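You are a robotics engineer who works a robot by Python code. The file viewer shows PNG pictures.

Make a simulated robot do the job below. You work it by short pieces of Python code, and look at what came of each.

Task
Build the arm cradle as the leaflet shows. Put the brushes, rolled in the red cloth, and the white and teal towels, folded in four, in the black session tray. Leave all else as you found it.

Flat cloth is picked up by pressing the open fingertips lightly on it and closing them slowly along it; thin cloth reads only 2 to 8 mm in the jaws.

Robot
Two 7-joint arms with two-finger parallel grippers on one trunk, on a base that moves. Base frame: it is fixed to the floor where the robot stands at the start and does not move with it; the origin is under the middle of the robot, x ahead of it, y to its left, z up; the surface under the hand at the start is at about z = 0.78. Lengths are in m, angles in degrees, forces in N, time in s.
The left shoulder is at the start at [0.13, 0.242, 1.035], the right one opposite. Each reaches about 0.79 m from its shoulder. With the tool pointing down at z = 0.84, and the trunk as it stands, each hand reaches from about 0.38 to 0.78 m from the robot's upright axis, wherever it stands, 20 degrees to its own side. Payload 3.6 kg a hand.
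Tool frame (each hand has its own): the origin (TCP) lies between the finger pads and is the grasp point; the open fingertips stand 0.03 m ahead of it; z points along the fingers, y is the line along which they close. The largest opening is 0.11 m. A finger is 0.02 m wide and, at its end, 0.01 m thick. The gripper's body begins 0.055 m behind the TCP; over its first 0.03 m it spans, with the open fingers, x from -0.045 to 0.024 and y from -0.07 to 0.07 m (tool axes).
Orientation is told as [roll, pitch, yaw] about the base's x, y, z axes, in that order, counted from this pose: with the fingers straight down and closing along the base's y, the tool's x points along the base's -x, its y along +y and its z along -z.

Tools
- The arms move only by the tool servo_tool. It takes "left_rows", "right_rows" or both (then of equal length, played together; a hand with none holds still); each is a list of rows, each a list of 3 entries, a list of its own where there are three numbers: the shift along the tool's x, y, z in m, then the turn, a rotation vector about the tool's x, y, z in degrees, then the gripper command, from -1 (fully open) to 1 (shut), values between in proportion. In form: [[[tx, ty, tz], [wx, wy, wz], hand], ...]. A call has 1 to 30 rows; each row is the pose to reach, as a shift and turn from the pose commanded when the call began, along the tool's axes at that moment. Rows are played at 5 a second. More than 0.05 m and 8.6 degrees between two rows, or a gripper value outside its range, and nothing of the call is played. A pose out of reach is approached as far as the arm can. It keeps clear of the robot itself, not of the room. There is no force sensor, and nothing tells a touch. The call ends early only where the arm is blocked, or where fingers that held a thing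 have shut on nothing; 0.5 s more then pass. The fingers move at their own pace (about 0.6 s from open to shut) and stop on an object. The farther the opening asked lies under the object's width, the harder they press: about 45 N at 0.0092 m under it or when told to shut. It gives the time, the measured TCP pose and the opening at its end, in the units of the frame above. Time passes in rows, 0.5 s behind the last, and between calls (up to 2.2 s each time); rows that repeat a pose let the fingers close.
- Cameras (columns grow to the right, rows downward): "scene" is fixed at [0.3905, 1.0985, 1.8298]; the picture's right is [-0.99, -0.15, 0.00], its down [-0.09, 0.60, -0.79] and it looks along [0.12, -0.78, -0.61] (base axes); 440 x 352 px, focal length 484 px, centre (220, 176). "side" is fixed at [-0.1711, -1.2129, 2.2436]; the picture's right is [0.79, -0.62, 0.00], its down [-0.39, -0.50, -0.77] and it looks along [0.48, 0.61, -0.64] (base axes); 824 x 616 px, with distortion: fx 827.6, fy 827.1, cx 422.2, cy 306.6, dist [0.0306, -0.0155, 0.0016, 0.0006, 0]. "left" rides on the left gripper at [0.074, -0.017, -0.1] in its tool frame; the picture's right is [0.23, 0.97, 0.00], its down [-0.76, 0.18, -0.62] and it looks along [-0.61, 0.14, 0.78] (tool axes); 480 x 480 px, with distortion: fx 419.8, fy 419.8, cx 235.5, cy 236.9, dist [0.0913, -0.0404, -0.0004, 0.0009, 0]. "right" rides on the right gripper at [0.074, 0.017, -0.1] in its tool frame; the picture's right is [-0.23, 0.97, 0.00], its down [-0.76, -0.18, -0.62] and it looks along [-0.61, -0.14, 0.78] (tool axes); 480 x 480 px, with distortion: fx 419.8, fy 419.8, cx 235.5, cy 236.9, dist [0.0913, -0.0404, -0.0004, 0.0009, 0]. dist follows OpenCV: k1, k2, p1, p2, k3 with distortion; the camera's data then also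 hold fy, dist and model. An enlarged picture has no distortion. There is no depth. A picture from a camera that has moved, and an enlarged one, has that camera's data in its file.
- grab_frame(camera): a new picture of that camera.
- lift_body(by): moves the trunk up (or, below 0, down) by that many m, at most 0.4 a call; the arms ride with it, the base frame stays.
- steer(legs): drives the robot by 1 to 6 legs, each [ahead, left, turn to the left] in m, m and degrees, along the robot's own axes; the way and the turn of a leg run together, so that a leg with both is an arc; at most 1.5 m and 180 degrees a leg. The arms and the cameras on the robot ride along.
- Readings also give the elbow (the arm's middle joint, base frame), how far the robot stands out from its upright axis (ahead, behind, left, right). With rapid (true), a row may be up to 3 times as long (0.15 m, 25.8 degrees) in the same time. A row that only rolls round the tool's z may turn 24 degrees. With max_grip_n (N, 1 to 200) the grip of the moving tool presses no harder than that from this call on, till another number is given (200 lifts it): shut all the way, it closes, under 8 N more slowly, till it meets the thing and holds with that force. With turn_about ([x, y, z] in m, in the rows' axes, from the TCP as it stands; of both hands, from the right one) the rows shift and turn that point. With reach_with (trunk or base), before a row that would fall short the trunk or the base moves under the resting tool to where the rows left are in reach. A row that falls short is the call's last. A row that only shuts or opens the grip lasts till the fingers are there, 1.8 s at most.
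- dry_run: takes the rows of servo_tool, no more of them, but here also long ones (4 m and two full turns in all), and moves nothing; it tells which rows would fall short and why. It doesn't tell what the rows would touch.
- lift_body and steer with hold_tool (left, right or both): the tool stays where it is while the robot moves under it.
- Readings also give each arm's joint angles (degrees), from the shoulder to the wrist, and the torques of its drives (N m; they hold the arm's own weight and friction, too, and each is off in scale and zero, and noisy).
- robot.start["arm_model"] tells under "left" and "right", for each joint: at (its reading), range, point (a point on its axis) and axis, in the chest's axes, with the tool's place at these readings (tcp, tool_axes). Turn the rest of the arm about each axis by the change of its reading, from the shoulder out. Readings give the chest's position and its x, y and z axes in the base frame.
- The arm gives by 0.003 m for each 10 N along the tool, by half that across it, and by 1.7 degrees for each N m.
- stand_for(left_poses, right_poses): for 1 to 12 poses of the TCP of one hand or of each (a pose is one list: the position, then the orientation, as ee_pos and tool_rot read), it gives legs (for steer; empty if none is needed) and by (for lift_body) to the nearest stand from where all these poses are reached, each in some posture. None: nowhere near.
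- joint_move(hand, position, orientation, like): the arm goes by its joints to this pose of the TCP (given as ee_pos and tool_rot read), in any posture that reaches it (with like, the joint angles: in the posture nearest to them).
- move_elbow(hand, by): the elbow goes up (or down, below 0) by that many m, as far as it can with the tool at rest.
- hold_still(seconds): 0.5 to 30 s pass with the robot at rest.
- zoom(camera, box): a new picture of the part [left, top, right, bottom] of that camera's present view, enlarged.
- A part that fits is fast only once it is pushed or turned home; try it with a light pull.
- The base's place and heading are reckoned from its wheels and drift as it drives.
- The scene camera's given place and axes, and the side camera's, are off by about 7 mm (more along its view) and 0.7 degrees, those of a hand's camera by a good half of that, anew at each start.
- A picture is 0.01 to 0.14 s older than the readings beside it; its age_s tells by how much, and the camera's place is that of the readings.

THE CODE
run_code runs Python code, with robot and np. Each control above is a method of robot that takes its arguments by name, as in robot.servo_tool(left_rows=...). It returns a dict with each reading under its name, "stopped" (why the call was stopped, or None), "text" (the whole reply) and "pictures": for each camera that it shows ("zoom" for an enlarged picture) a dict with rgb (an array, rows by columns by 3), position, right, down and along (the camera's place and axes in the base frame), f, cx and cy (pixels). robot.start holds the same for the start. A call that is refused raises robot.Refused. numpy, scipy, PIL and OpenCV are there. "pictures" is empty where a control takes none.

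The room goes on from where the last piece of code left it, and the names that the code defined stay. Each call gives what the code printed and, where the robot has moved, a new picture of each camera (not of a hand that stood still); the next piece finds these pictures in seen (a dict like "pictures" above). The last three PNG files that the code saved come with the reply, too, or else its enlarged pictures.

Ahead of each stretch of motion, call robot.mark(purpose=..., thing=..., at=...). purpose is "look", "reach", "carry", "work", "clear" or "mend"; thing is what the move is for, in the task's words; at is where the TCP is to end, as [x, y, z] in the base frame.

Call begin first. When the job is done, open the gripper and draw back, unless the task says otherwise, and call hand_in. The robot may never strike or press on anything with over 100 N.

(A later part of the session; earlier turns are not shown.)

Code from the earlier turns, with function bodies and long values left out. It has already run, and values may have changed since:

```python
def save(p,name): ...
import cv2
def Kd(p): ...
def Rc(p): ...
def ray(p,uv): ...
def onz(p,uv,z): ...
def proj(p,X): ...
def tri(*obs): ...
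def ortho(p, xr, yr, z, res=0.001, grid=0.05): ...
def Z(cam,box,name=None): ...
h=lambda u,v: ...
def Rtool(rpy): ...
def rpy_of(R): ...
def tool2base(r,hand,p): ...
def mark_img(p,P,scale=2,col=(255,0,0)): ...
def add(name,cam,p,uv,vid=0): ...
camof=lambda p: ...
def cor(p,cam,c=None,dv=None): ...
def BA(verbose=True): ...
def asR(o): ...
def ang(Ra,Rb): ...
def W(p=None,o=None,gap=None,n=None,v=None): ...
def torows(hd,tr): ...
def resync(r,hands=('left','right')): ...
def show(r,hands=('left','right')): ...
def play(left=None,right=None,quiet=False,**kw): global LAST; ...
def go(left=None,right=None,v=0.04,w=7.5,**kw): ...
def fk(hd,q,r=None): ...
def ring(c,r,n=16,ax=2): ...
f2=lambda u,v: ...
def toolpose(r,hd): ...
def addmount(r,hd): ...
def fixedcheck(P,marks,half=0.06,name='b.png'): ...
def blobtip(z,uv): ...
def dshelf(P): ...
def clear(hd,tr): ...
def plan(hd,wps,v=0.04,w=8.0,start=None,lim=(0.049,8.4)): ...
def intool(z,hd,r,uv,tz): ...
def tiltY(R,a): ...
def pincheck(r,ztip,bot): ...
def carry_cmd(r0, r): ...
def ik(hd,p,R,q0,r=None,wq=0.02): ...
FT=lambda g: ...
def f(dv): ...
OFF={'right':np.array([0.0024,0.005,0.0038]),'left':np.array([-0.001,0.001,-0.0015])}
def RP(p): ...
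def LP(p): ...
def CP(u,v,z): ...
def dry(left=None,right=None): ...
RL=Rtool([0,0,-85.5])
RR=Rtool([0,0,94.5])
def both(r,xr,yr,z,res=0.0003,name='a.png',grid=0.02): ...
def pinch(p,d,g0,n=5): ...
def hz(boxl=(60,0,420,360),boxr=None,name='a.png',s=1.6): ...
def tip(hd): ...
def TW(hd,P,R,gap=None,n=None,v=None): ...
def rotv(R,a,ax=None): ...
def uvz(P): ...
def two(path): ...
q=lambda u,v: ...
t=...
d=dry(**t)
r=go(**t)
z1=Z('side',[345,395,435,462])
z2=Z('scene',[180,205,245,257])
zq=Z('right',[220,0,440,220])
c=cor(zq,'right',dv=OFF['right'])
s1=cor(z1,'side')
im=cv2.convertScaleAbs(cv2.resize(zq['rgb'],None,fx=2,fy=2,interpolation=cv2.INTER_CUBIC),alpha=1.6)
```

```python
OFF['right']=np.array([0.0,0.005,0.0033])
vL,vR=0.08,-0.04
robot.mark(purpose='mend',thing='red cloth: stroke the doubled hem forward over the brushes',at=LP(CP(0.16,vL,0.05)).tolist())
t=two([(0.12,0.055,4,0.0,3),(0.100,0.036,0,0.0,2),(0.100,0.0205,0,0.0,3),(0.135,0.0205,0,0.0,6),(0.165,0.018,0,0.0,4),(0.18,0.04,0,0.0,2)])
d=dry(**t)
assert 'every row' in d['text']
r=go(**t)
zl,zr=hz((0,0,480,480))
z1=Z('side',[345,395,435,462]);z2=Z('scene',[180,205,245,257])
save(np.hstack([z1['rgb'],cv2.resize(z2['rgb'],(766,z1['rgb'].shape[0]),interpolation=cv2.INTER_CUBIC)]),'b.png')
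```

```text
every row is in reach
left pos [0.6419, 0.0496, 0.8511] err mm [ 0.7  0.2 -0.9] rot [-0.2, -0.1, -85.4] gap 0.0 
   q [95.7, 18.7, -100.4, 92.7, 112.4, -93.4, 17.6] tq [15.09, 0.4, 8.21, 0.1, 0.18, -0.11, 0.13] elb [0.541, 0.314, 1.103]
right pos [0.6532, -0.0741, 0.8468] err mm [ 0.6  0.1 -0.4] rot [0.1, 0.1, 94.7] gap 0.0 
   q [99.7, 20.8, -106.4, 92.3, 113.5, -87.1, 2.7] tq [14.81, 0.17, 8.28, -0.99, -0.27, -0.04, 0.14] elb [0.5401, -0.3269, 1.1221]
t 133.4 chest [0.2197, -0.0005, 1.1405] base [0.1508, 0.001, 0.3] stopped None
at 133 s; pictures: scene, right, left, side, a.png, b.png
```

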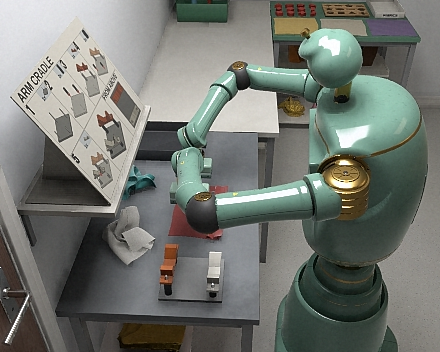

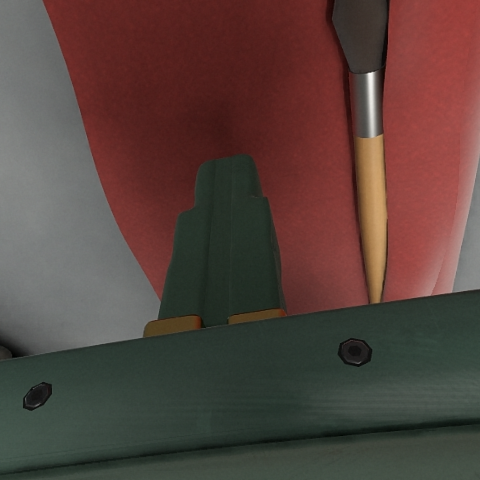

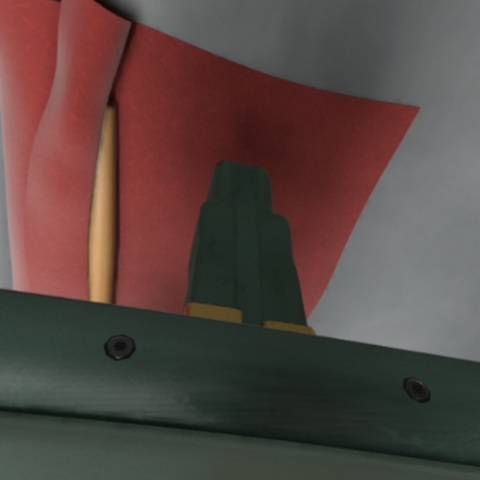

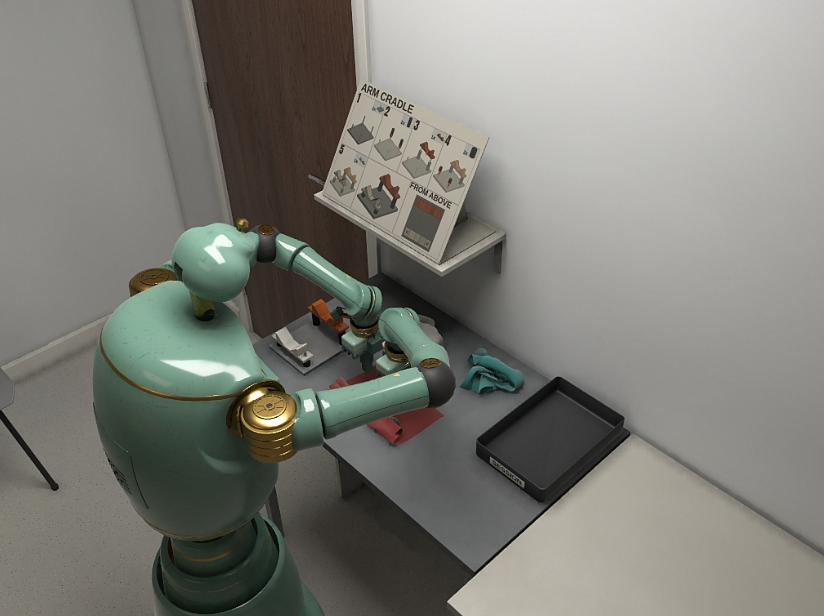

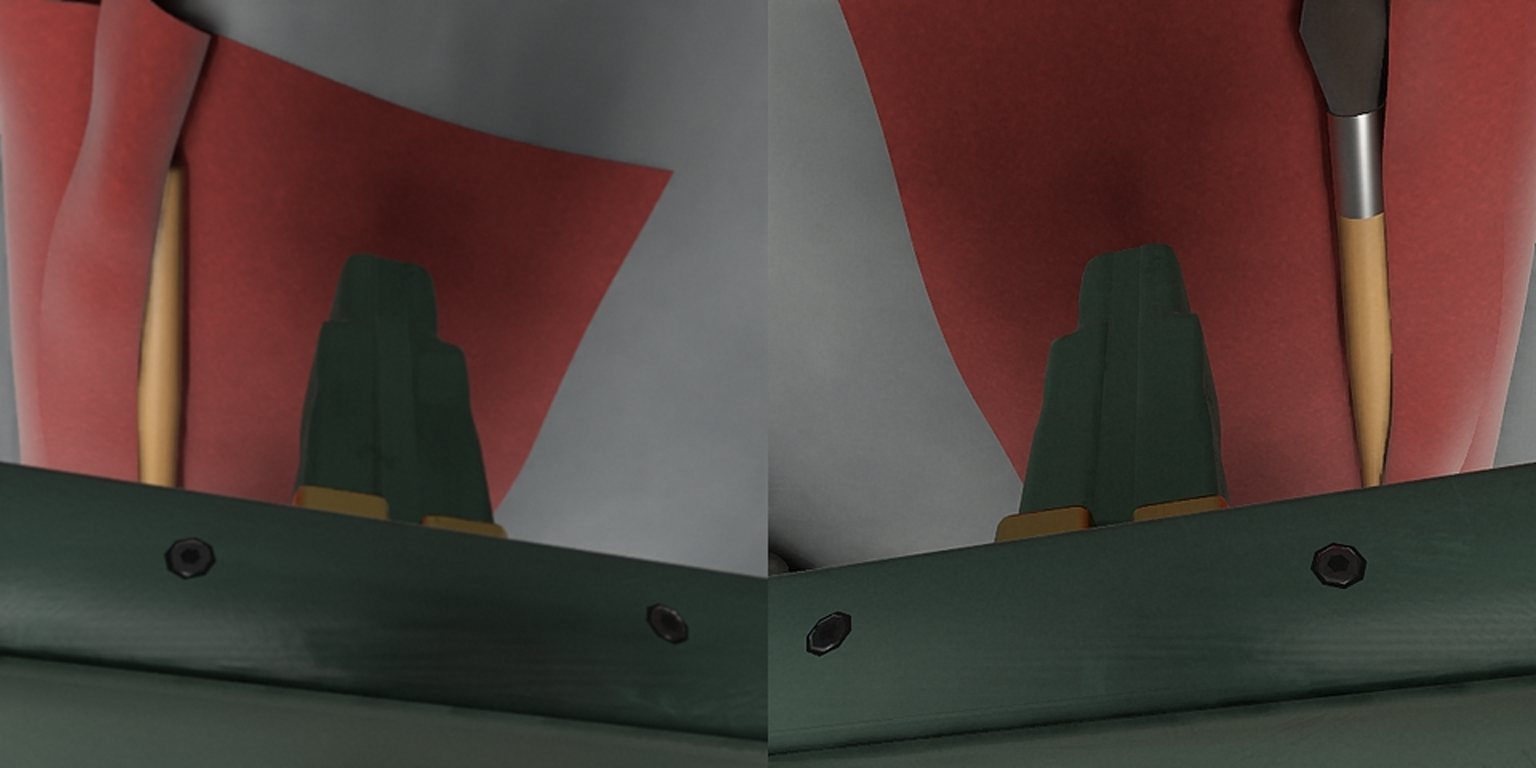

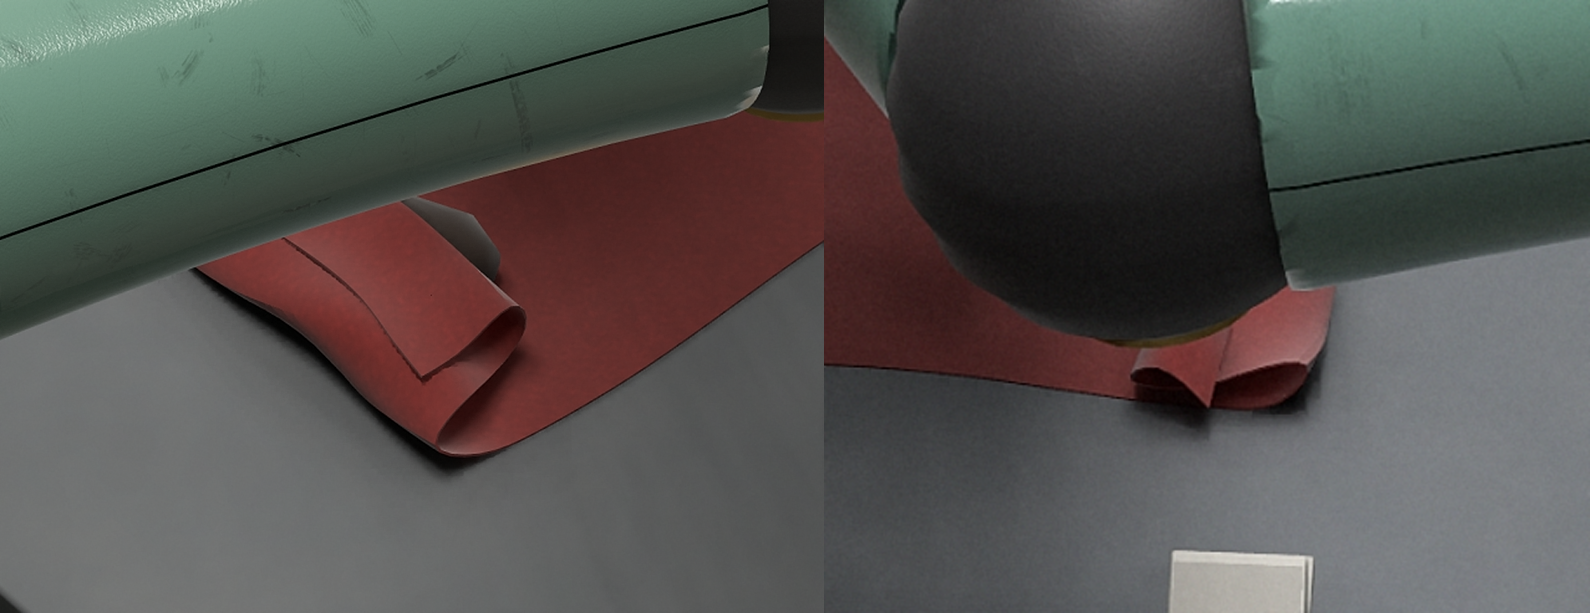

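```python
robot.mark(purpose='mend',thing='red cloth: open the doubled hem again',at=LP(CP(0.033,vL,0.036)).tolist())
def two2(path):
    return dict(left=[TW('left',CP(uL,vL,zL),rotv(RL,a),g,n) for uL,zL,uR,zR,a,g,n in path],right=[TW('right',CP(uR,vR,zR),rotv(RR,a),g,n) for uL,zL,uR,zR,a,g,n in path])
vL,vR=0.075,-0.042
r=go(**two2([(0.125,0.04,0.122,0.04,0,0.034,3),(0.120,0.018,0.117,0.0165,0,0.034,3),(0.118,0.018,0.115,0.0165,0,0.012,4),(0.118,0.018,0.115,0.0165,0,0.0,2),(0.118,0.018,0.115,0.0165,0,0.0,1),(0.105,0.045,0.103,0.045,0,0.0,3)]))
zl,zr=hz((0,0,480,480))
```

```text
left pos [0.567, 0.0388, 0.8568] err mm [ 0.2  0.3 -0.2] rot [0.1, 0.0, -85.3] gap 0.002 
   q [98.1, 19.5, -103.5, 109.2, 109.8, -92.3, 33.1] tq [13.39, 0.14, 7.88, -0.12, 0.17, -0.13, 0.08] elb [0.541, 0.319, 1.1139]
right pos [0.5754, -0.0824, 0.8516] err mm [ 0.4 -0.1 -0.6] rot [-0.2, -0.1, 94.6] gap 0.0017 
   q [102.2, 26.1, -109.4, 112.3, 108.2, -85.5, 17.3] tq [12.64, 0.23, 8.14, -0.82, -0.15, -0.1, 0.07] elb [0.5309, -0.3542, 1.1329]
t 142.9 chest [0.2196, -0.0004, 1.1405] base [0.1508, 0.001, 0.3] stopped None
at 143 s; pictures: scene, right, left, side, a.png
```

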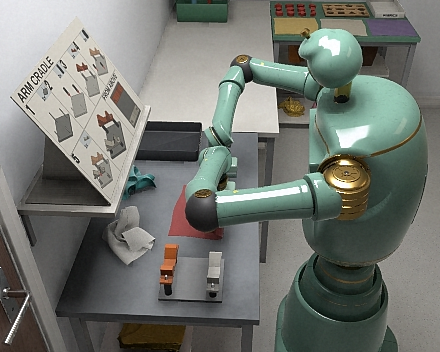

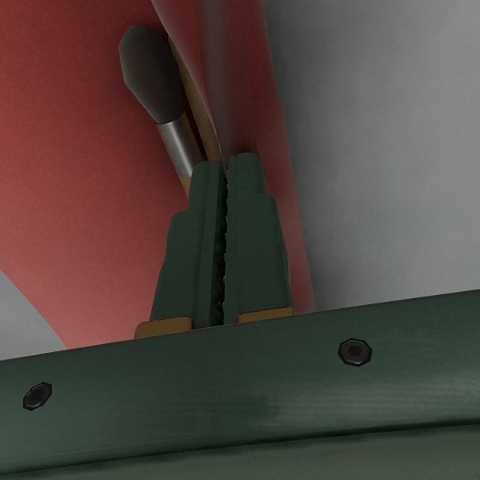

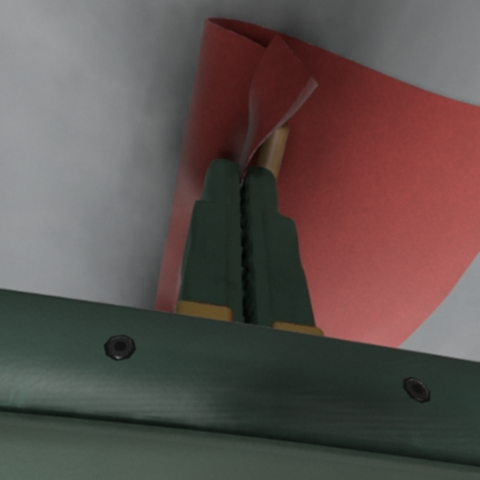

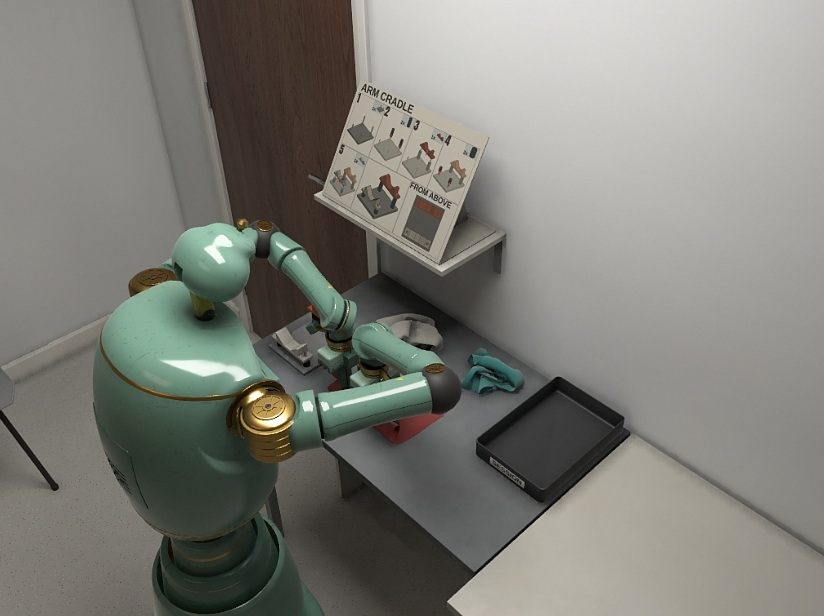

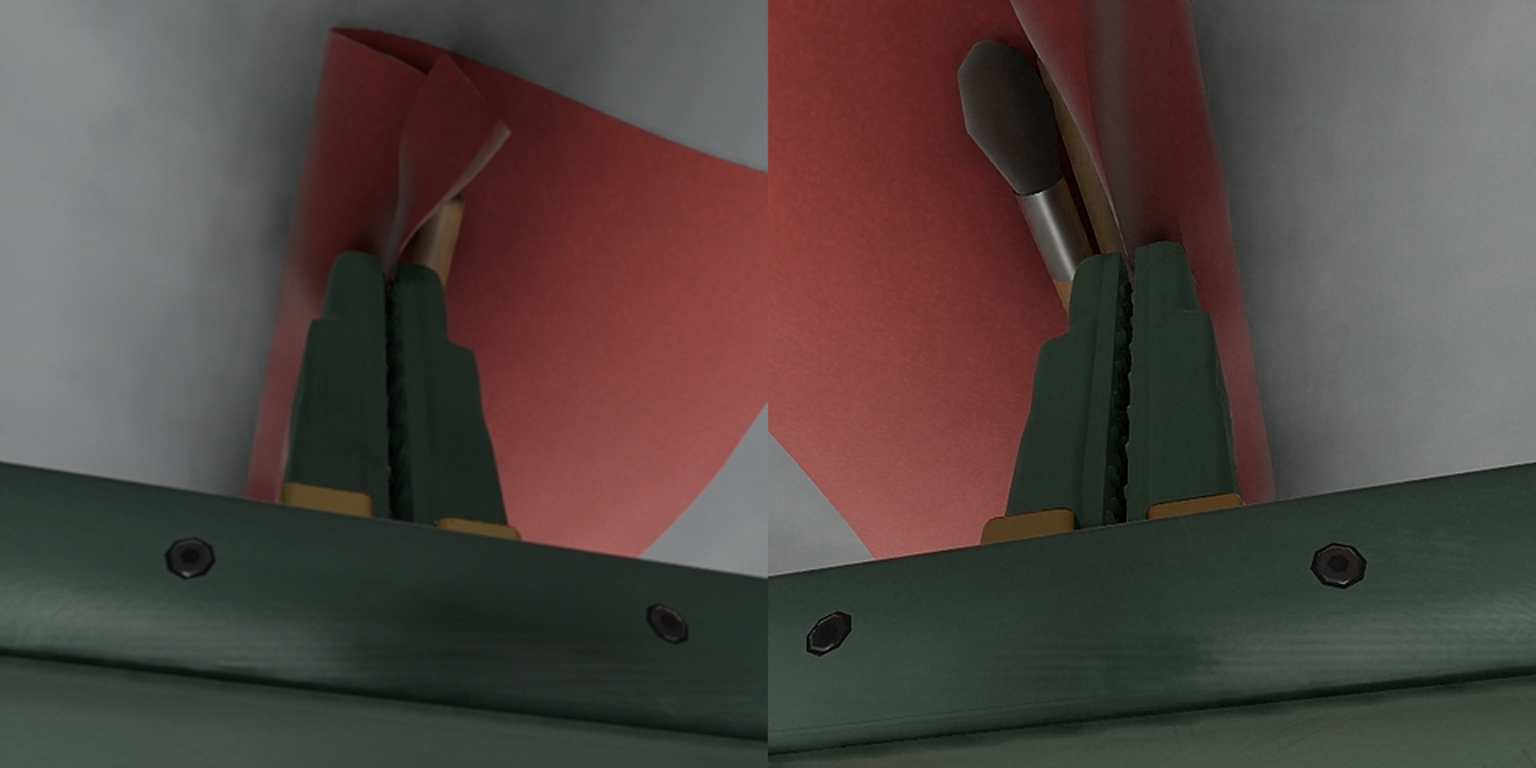

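```python
def ends(b1=(345,385,445,460),b2=(180,200,250,256),name='b.png'):
    z1=Z('side',b1);z2=Z('scene',b2)
    save(np.hstack([z1['rgb'],cv2.resize(z2['rgb'],(766,z1['rgb'].shape[0]),interpolation=cv2.INTER_CUBIC)]),name);return z1,z2
z1,z2=ends()
zl=Z('left',[130,0,350,220]);zr=Z('right',[130,0,350,220]);save(cv2.convertScaleAbs(cv2.resize(np.hstack([zl['rgb'],zr['rgb']]),None,fx=1.6,fy=1.6,interpolation=cv2.INTER_CUBIC),alpha=2.0),'a.png')
```

```text
at 143 s; pictures: b.png, a.png
```

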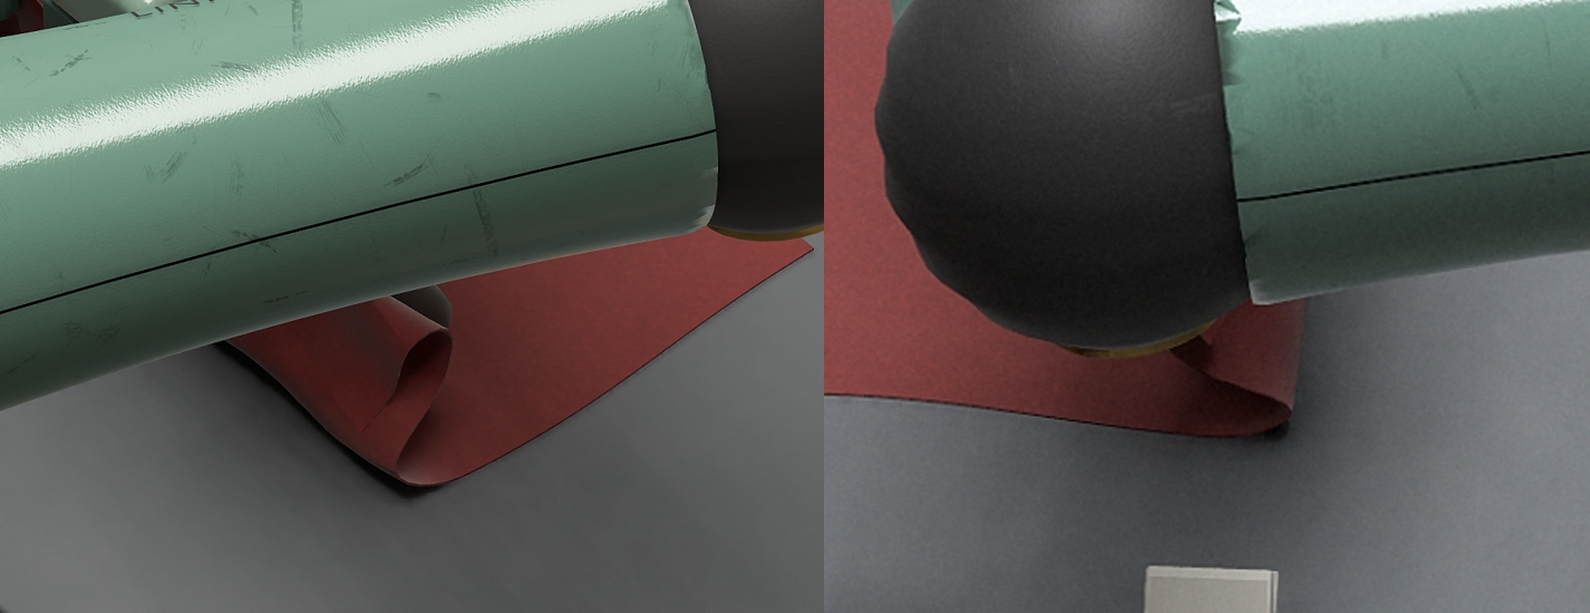

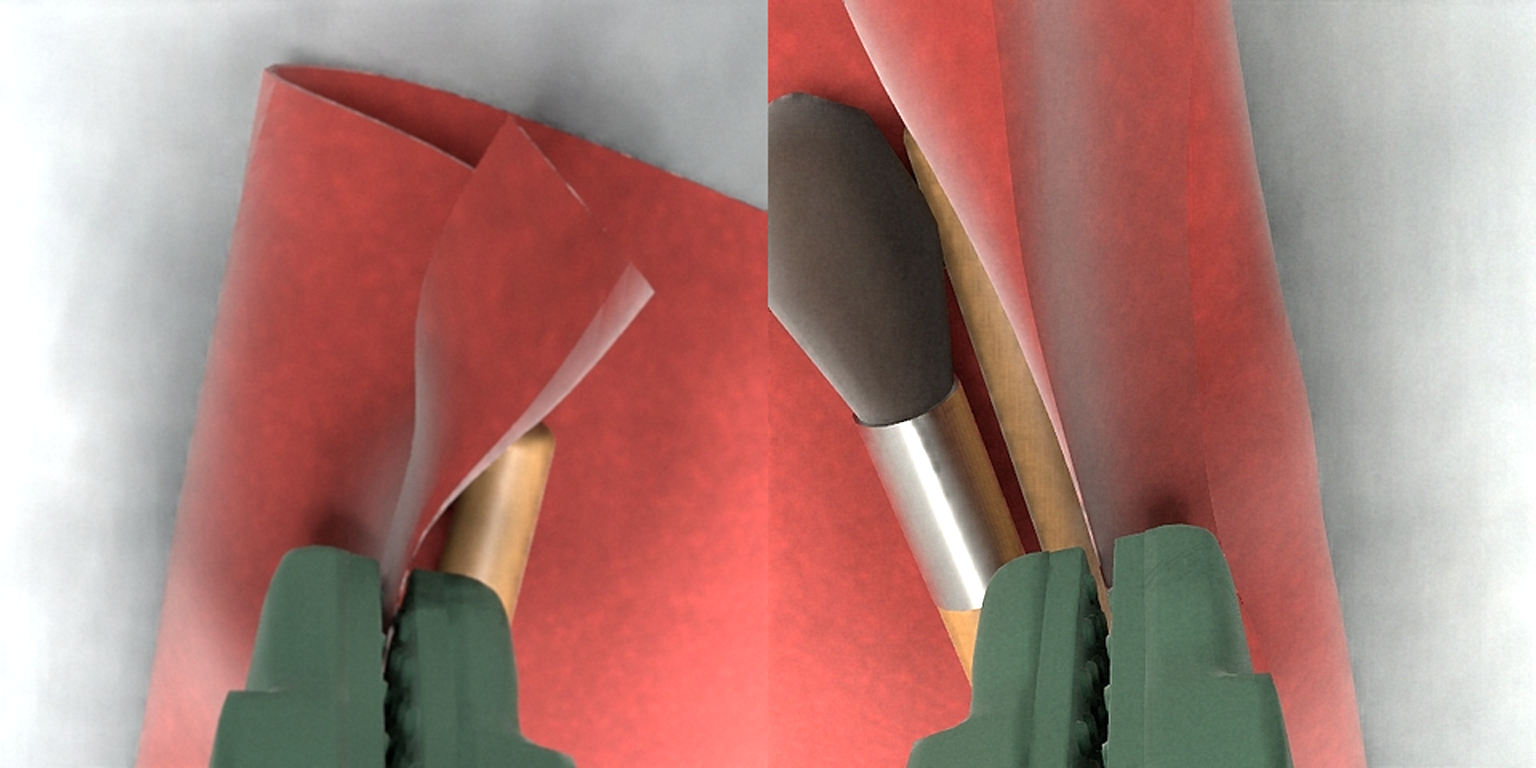

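```python
r=go(**two2([(0.078,0.048,0.078,0.048,0,0.0,2),(0.052,0.032,0.054,0.032,0,0.0,2),(0.034,0.014,0.037,0.014,0,0.0,2),(0.027,0.007,0.031,0.007,0,0.0,2),(0.027,0.007,0.031,0.007,0,0.022,2),(0.027,0.009,0.031,0.009,0,0.024,1),(0.015,0.036,0.015,0.036,0,0.024,2)]))
zl,zr=hz((0,0,480,480))
zl,zr=both(r,(0.44,0.62),(-0.18,0.10),0.782,0.0004,name='b.png')
```

```text
left pos [0.4782, 0.0319, 0.8479] err mm [ 1.1  0.5 -0.1] rot [-0.2, 0.1, -85.2] gap 0.0249 
   q [98.3, 16.4, -107.9, 124.1, 104.2, -90.9, 51.3] tq [11.21, -0.82, 6.92, 0.34, 0.13, -0.05, 0.17] elb [0.5449, 0.3029, 1.113]
right pos [0.4878, -0.0899, 0.8426] err mm [ 0.6 -0.7 -0.6] rot [-0.1, -0.3, 94.5] gap 0.0246 
   q [102.1, 27.1, -113.7, 129.6, 99.8, -84.8, 34.8] tq [10.97, 0.15, 7.18, -0.08, -0.16, -0.01, 0.09] elb [0.5291, -0.36, 1.13]
t 146.4 chest [0.2195, -0.0005, 1.1405] base [0.1508, 0.001, 0.3] stopped None
at 146 s; pictures: scene, right, left, side, a.png, b.png
```

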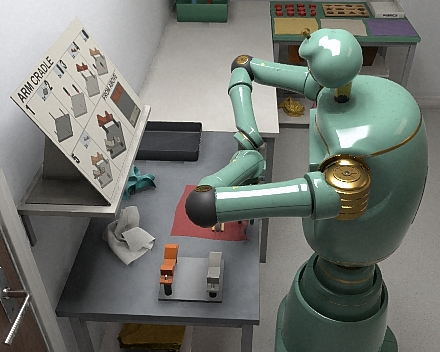

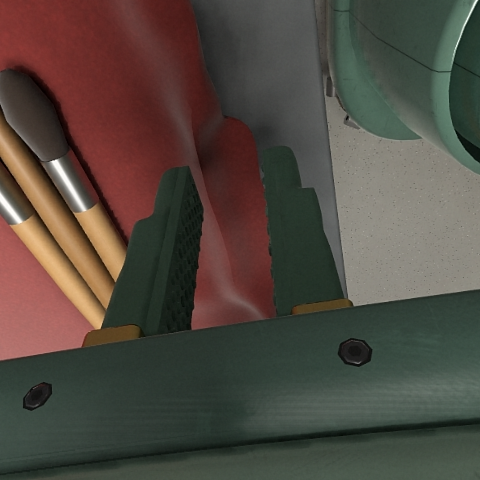

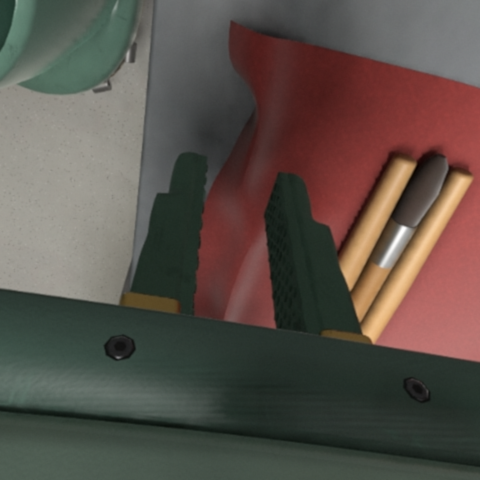

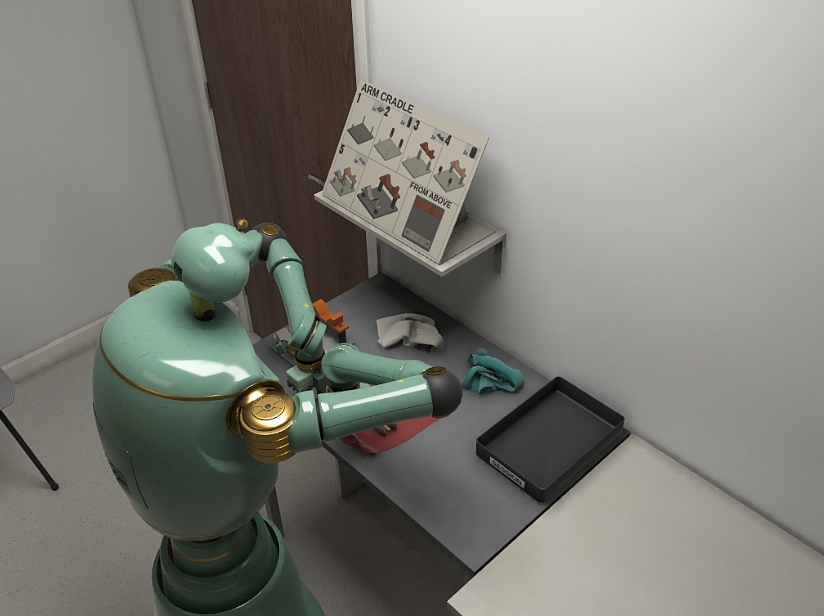

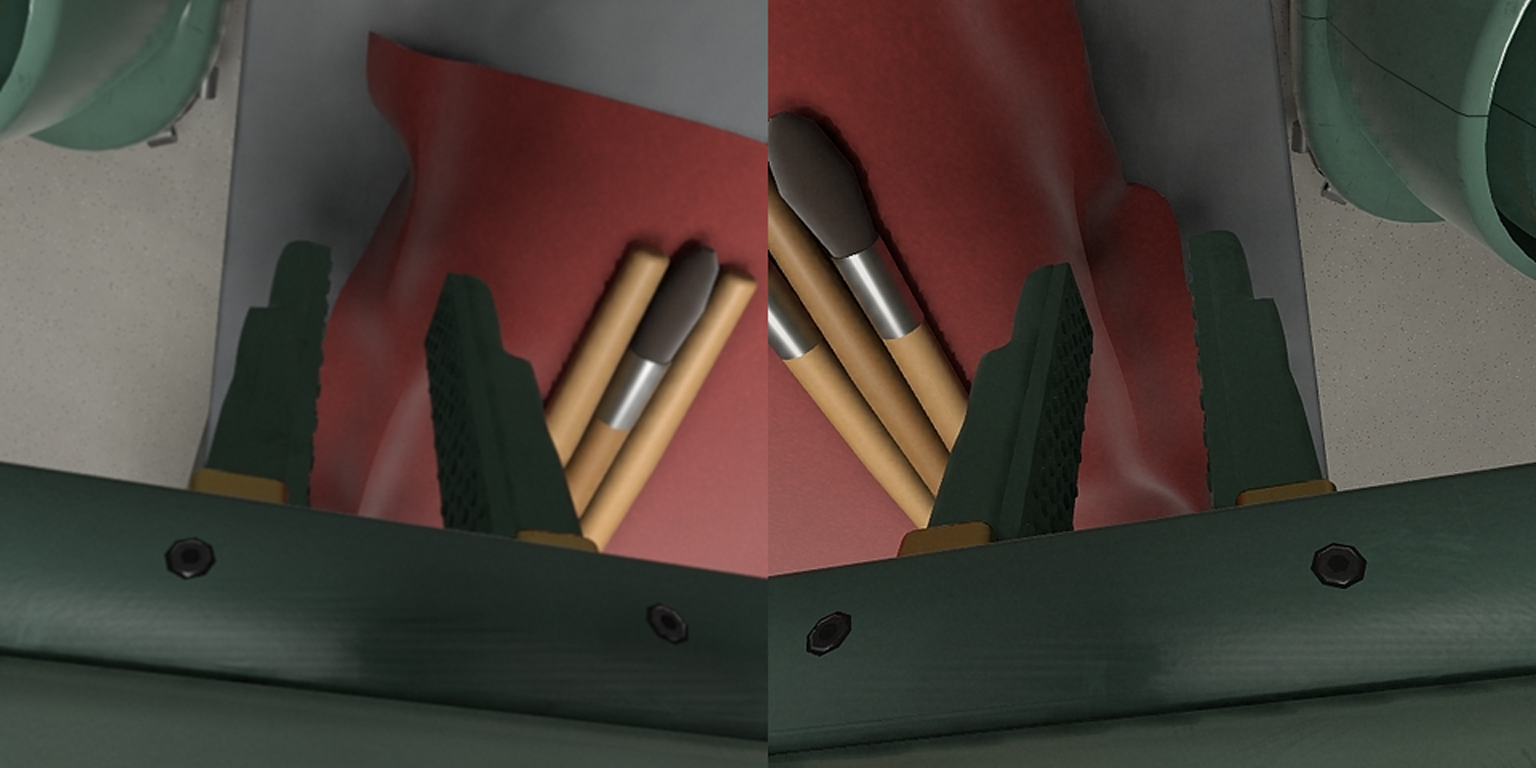

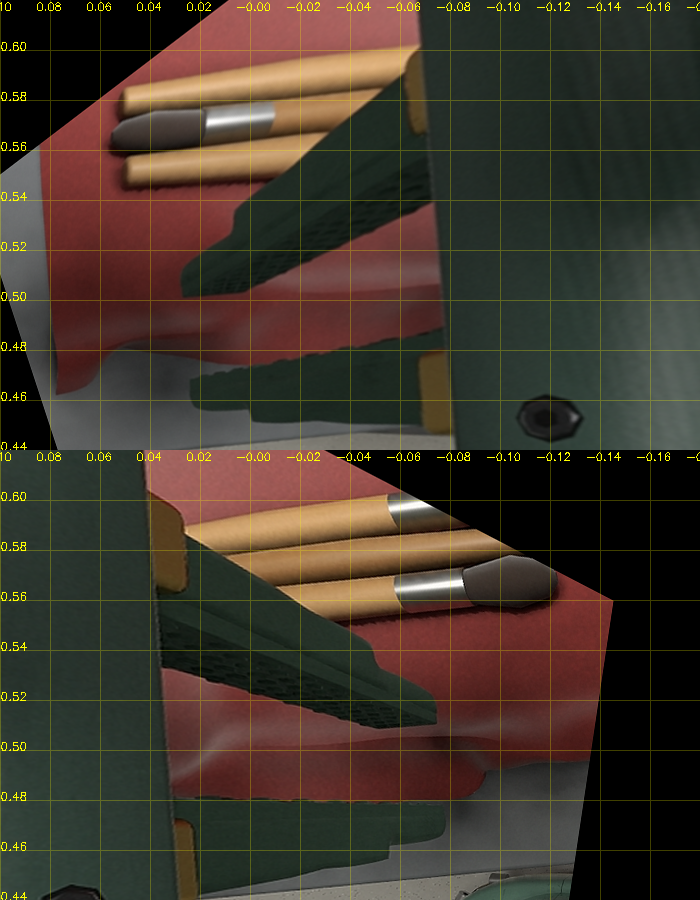

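```python
z1,z2=ends((330,400,430,475),(195,200,265,256))
zl=Z('left',[130,0,350,220]);zr=Z('right',[100,0,320,220]);save(cv2.convertScaleAbs(cv2.resize(np.hstack([zl['rgb'],zr['rgb']]),None,fx=1.6,fy=1.6,interpolation=cv2.INTER_CUBIC),alpha=2.0),'a.png')
```

```text
at 146 s; pictures: b.png, a.png
```

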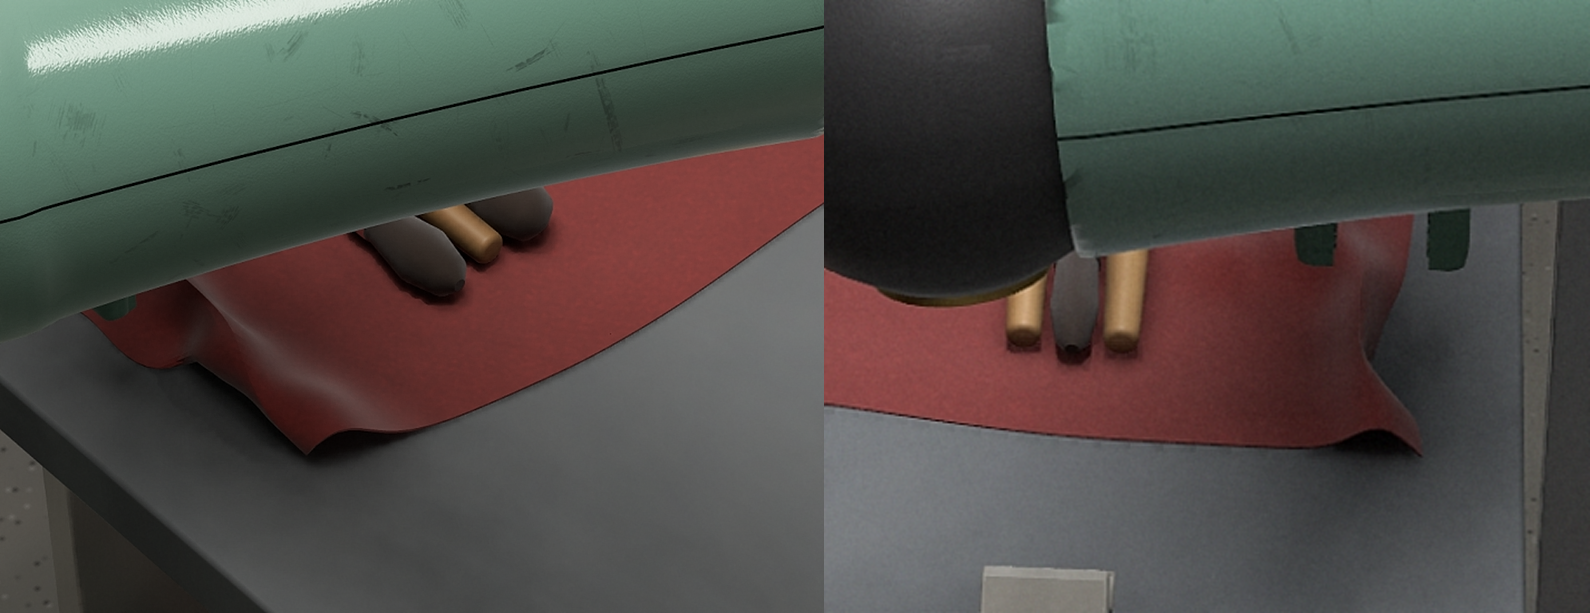

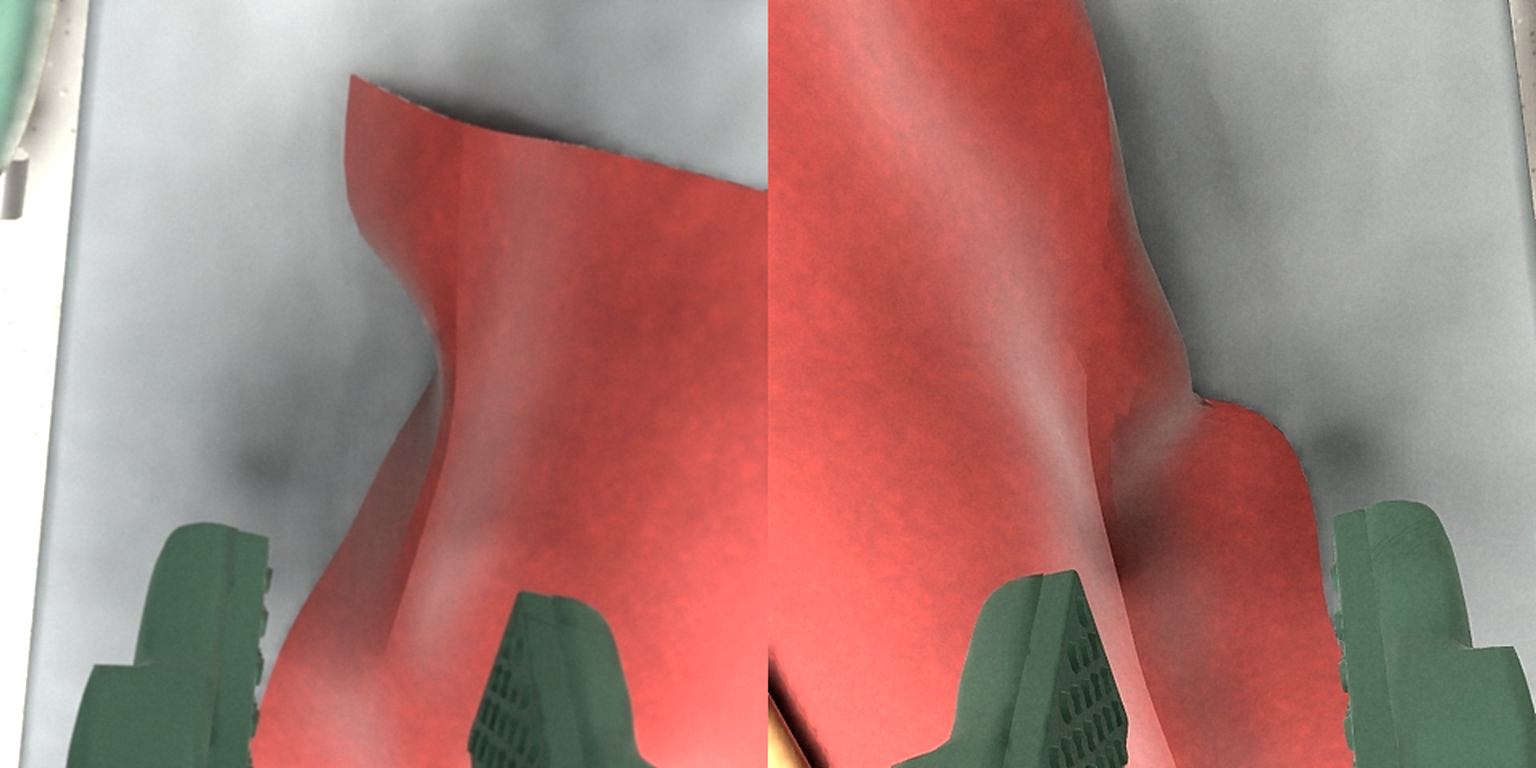

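```python
q=lambda u,v:((u+.5)/1.6-.5,(v+.5)/1.6-.5)
f2=lambda u,v:((u-824+.5)*440/766-.5,(v+.5)*352/613-.5)
cl,cr=cor(zl,'left',dv=OFF['left']),cor(zr,'right',dv=OFF['right']);s1,s2=cor(z1,'side'),cor(z2,'scene')
X,e=tri((s1,(195,361)),(cr,q(1203-768,402)));print('right peak',uvz(X),e)
X,e=tri((s2,f2(1366,360)),(cl,q(440,362)));print('left peak',uvz(X),e)
X,e=tri((s2,f2(1422,456)),(cl,q(352,74)));print('left corner',uvz(X),e)
print('right corner',uvz(onz(s1,(308,455),0.782)))
im=cv2.convertScaleAbs(cv2.resize(zr['rgb'],None,fx=1.6,fy=1.6,interpolation=cv2.INTER_CUBIC),alpha=2.0)
for uv,col in(((150,367),(0,255,0)),((225,380),(0,255,255)),((260,408),(255,255,0)),((110,340),(255,0,255))):
    for z in np.arange(0.78,0.8001,0.004):
        u,v=proj(cr,onz(s1,uv,z))[0]*1.6+.3
        cv2.circle(im,(int(u),int(v)),2,col,-1);cv2.putText(im,'%d'%round(z*1000-780),(int(u)+3,int(v)-3),0,0.4,col,1)
    print(uvz(onz(s1,uv,0.788)))
save(im,'a.png')
```

```text
right peak [ 0.0199 -0.0526 -0.0014] [0.0023, 0.0023]
left peak [0.018  0.0988 0.0143] [0.0, 0.0]
left corner [0.0022 0.1214 0.001 ] [0.0007, 0.0007]
right corner [ 0.0205 -0.1053  0.0015]
[ 0.0058 -0.0542  0.0075]
[ 0.0181 -0.0724  0.0075]
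[ 0.0187 -0.0871  0.0075]
[ 0.0039 -0.0386  0.0075]
at 146 s; pictures: a.png
```

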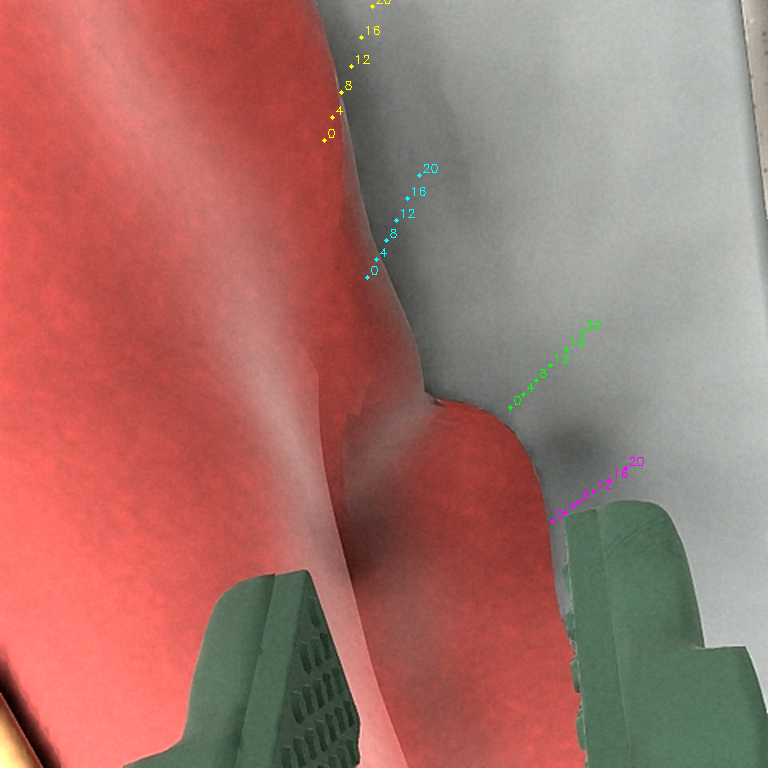

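```python
robot.mark(purpose='work',thing='red cloth: pinch its near edge',at=LP(CP(0.023,0.094,0.032)).tolist())
vL,vR=0.094,-0.033
RRt=rotv(RR,-2)
wl=[TW('left',CP(0.015,vL,0.028),RL,0.026,2),TW('left',CP(0.015,vL,0.003),RL,0.026,3),TW('left',CP(0.015,vL,0.002),RL,0.026,1)]
wr=[TW('right',CP(0.0135,vR,0.025),RRt,0.021,2),TW('right',CP(0.0135,vR,0.004),RRt,0.021,2),TW('right',CP(0.0135,vR,-0.001),RRt,0.021,2)]
r=go(left=wl,right=wr)
def hz2(name='a.png',box=(120,40,360,280)):
    zl=Z('left',box);zr=Z('right',box);save(cv2.convertScaleAbs(cv2.resize(np.hstack([zl['rgb'],zr['rgb']]),None,fx=1.6,fy=1.6,interpolation=cv2.INTER_CUBIC),alpha=1.8),name);return zl,zr
zl,zr=hz2()
```

```text
left pos [0.4759, 0.0504, 0.8142] err mm [0.3 0.  0.2] rot [-0.2, 0.1, -85.3] gap 0.0249 
   q [93.0, 19.8, -110.1, 124.2, 97.3, -90.5, 49.6] tq [11.17, -0.88, 6.53, 1.0, 0.11, -0.01, 0.17] elb [0.537, 0.3222, 1.0842]
right pos [0.4838, -0.0804, 0.8091] err mm [-0.2  0.   2.9] rot [-1.7, 0.0, 94.6] gap 0.0186 
   q [97.3, 24.0, -116.1, 127.1, 92.2, -84.2, 37.8] tq [9.03, -0.24, 4.8, -0.48, -0.36, 0.11, 0.09] elb [0.5329, -0.3448, 1.1049]
t 148.2 chest [0.2189, -0.0005, 1.1406] base [0.1508, 0.001, 0.3] stopped None
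at 148 s; pictures: scene, right, left, side, a.png
```

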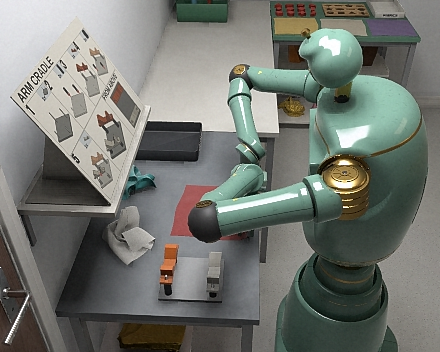

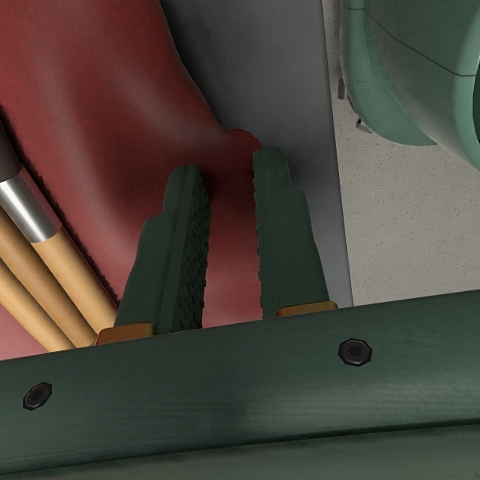

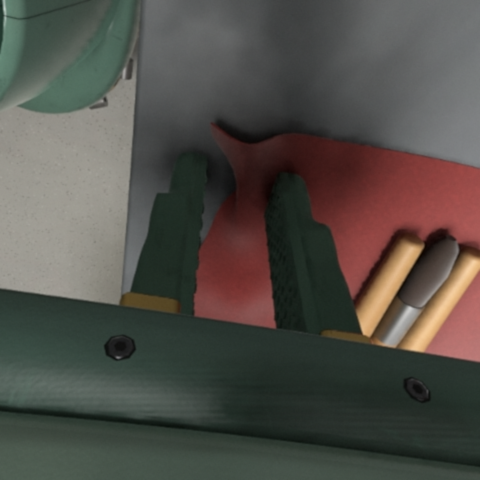

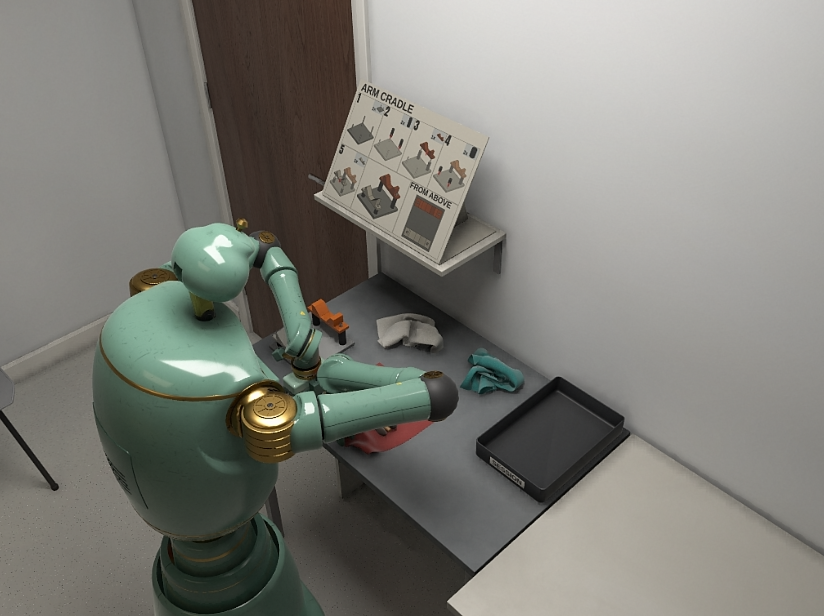

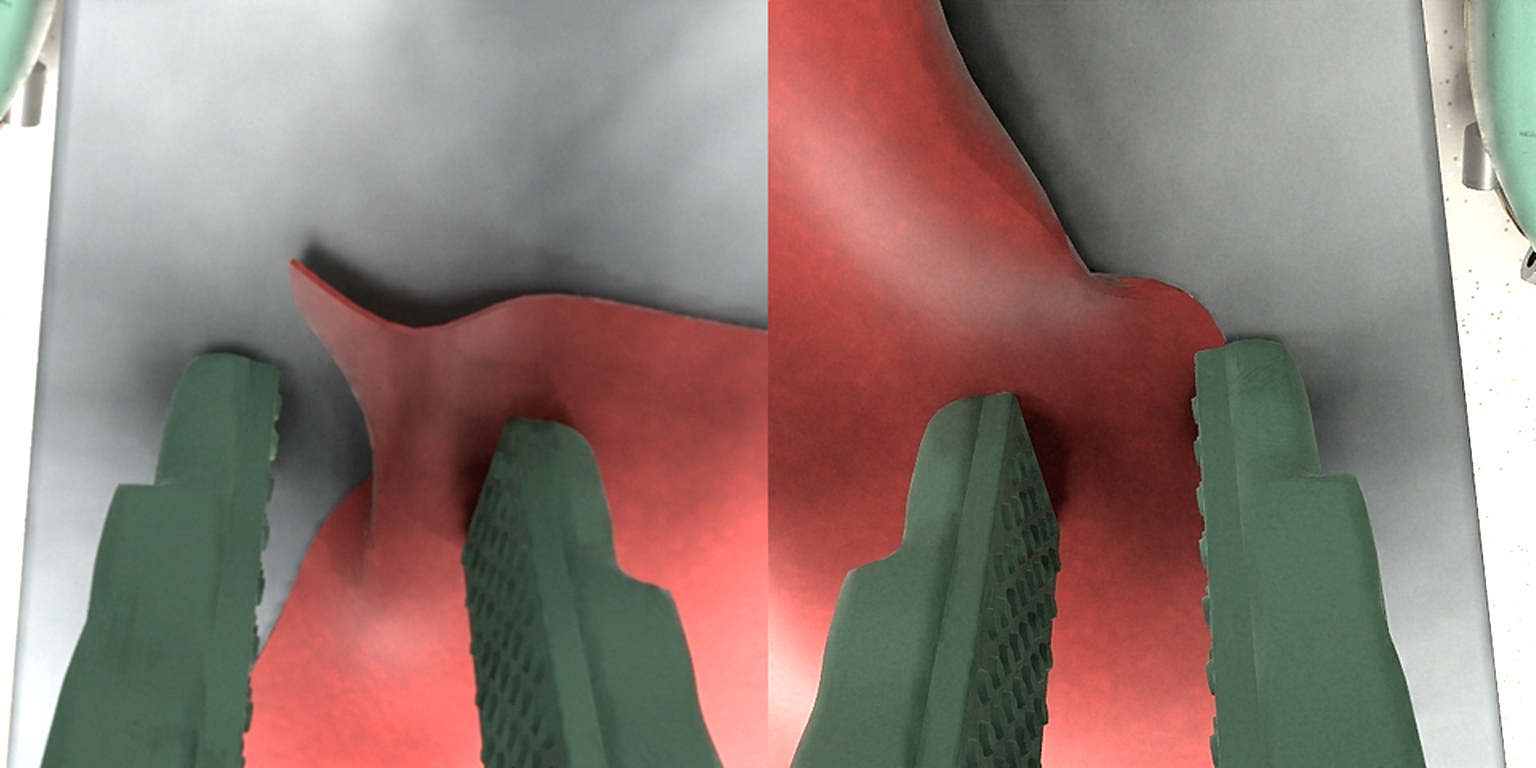

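```python
wl=[W(n=4),TW('left',CP(0.020,vL,0.0012),RL,0.012,4),TW('left',CP(0.023,vL,0.0012),RL,0.0,2),W(n=2)]
wr=[TW('right',CP(0.0135,vR,0.006),RRt,0.021,1),TW('right',CP(0.0085,vR,0.005),RRt,0.021,1),TW('right',CP(0.0085,vR,0.0003),RRt,0.021,2),TW('right',CP(0.0115,vR,0.0003),RRt,0.012,4),TW('right',CP(0.0155,vR,0.0003),RRt,0.0,2),W(n=2)]
r=go(left=wl,right=wr)
zl,zr=hz2()
```

```text
left pos [0.4842, 0.0509, 0.8139] err mm [ 0.6 -0.1  0.7] rot [-0.3, 0.0, -85.4] gap 0.002 
   q [93.0, 20.3, -109.7, 122.9, 97.7, -90.1, 47.5] tq [10.48, 0.24, 6.61, 0.71, -0.04, 0.0, 0.07] elb [0.536, 0.3238, 1.0849]
right pos [0.4852, -0.0798, 0.8089] err mm [-0.8  0.5  1.4] rot [-1.8, 0.1, 94.7] gap 0.0 
   q [97.4, 23.8, -116.2, 127.0, 92.2, -84.1, 37.7] tq [10.63, 0.52, 6.23, 0.18, -0.46, -0.12, 0.11] elb [0.5332, -0.3438, 1.1051]
t 150.7 chest [0.2192, -0.0004, 1.1405] base [0.1508, 0.001, 0.3] stopped None
at 151 s; pictures: scene, right, left, side, a.png
```

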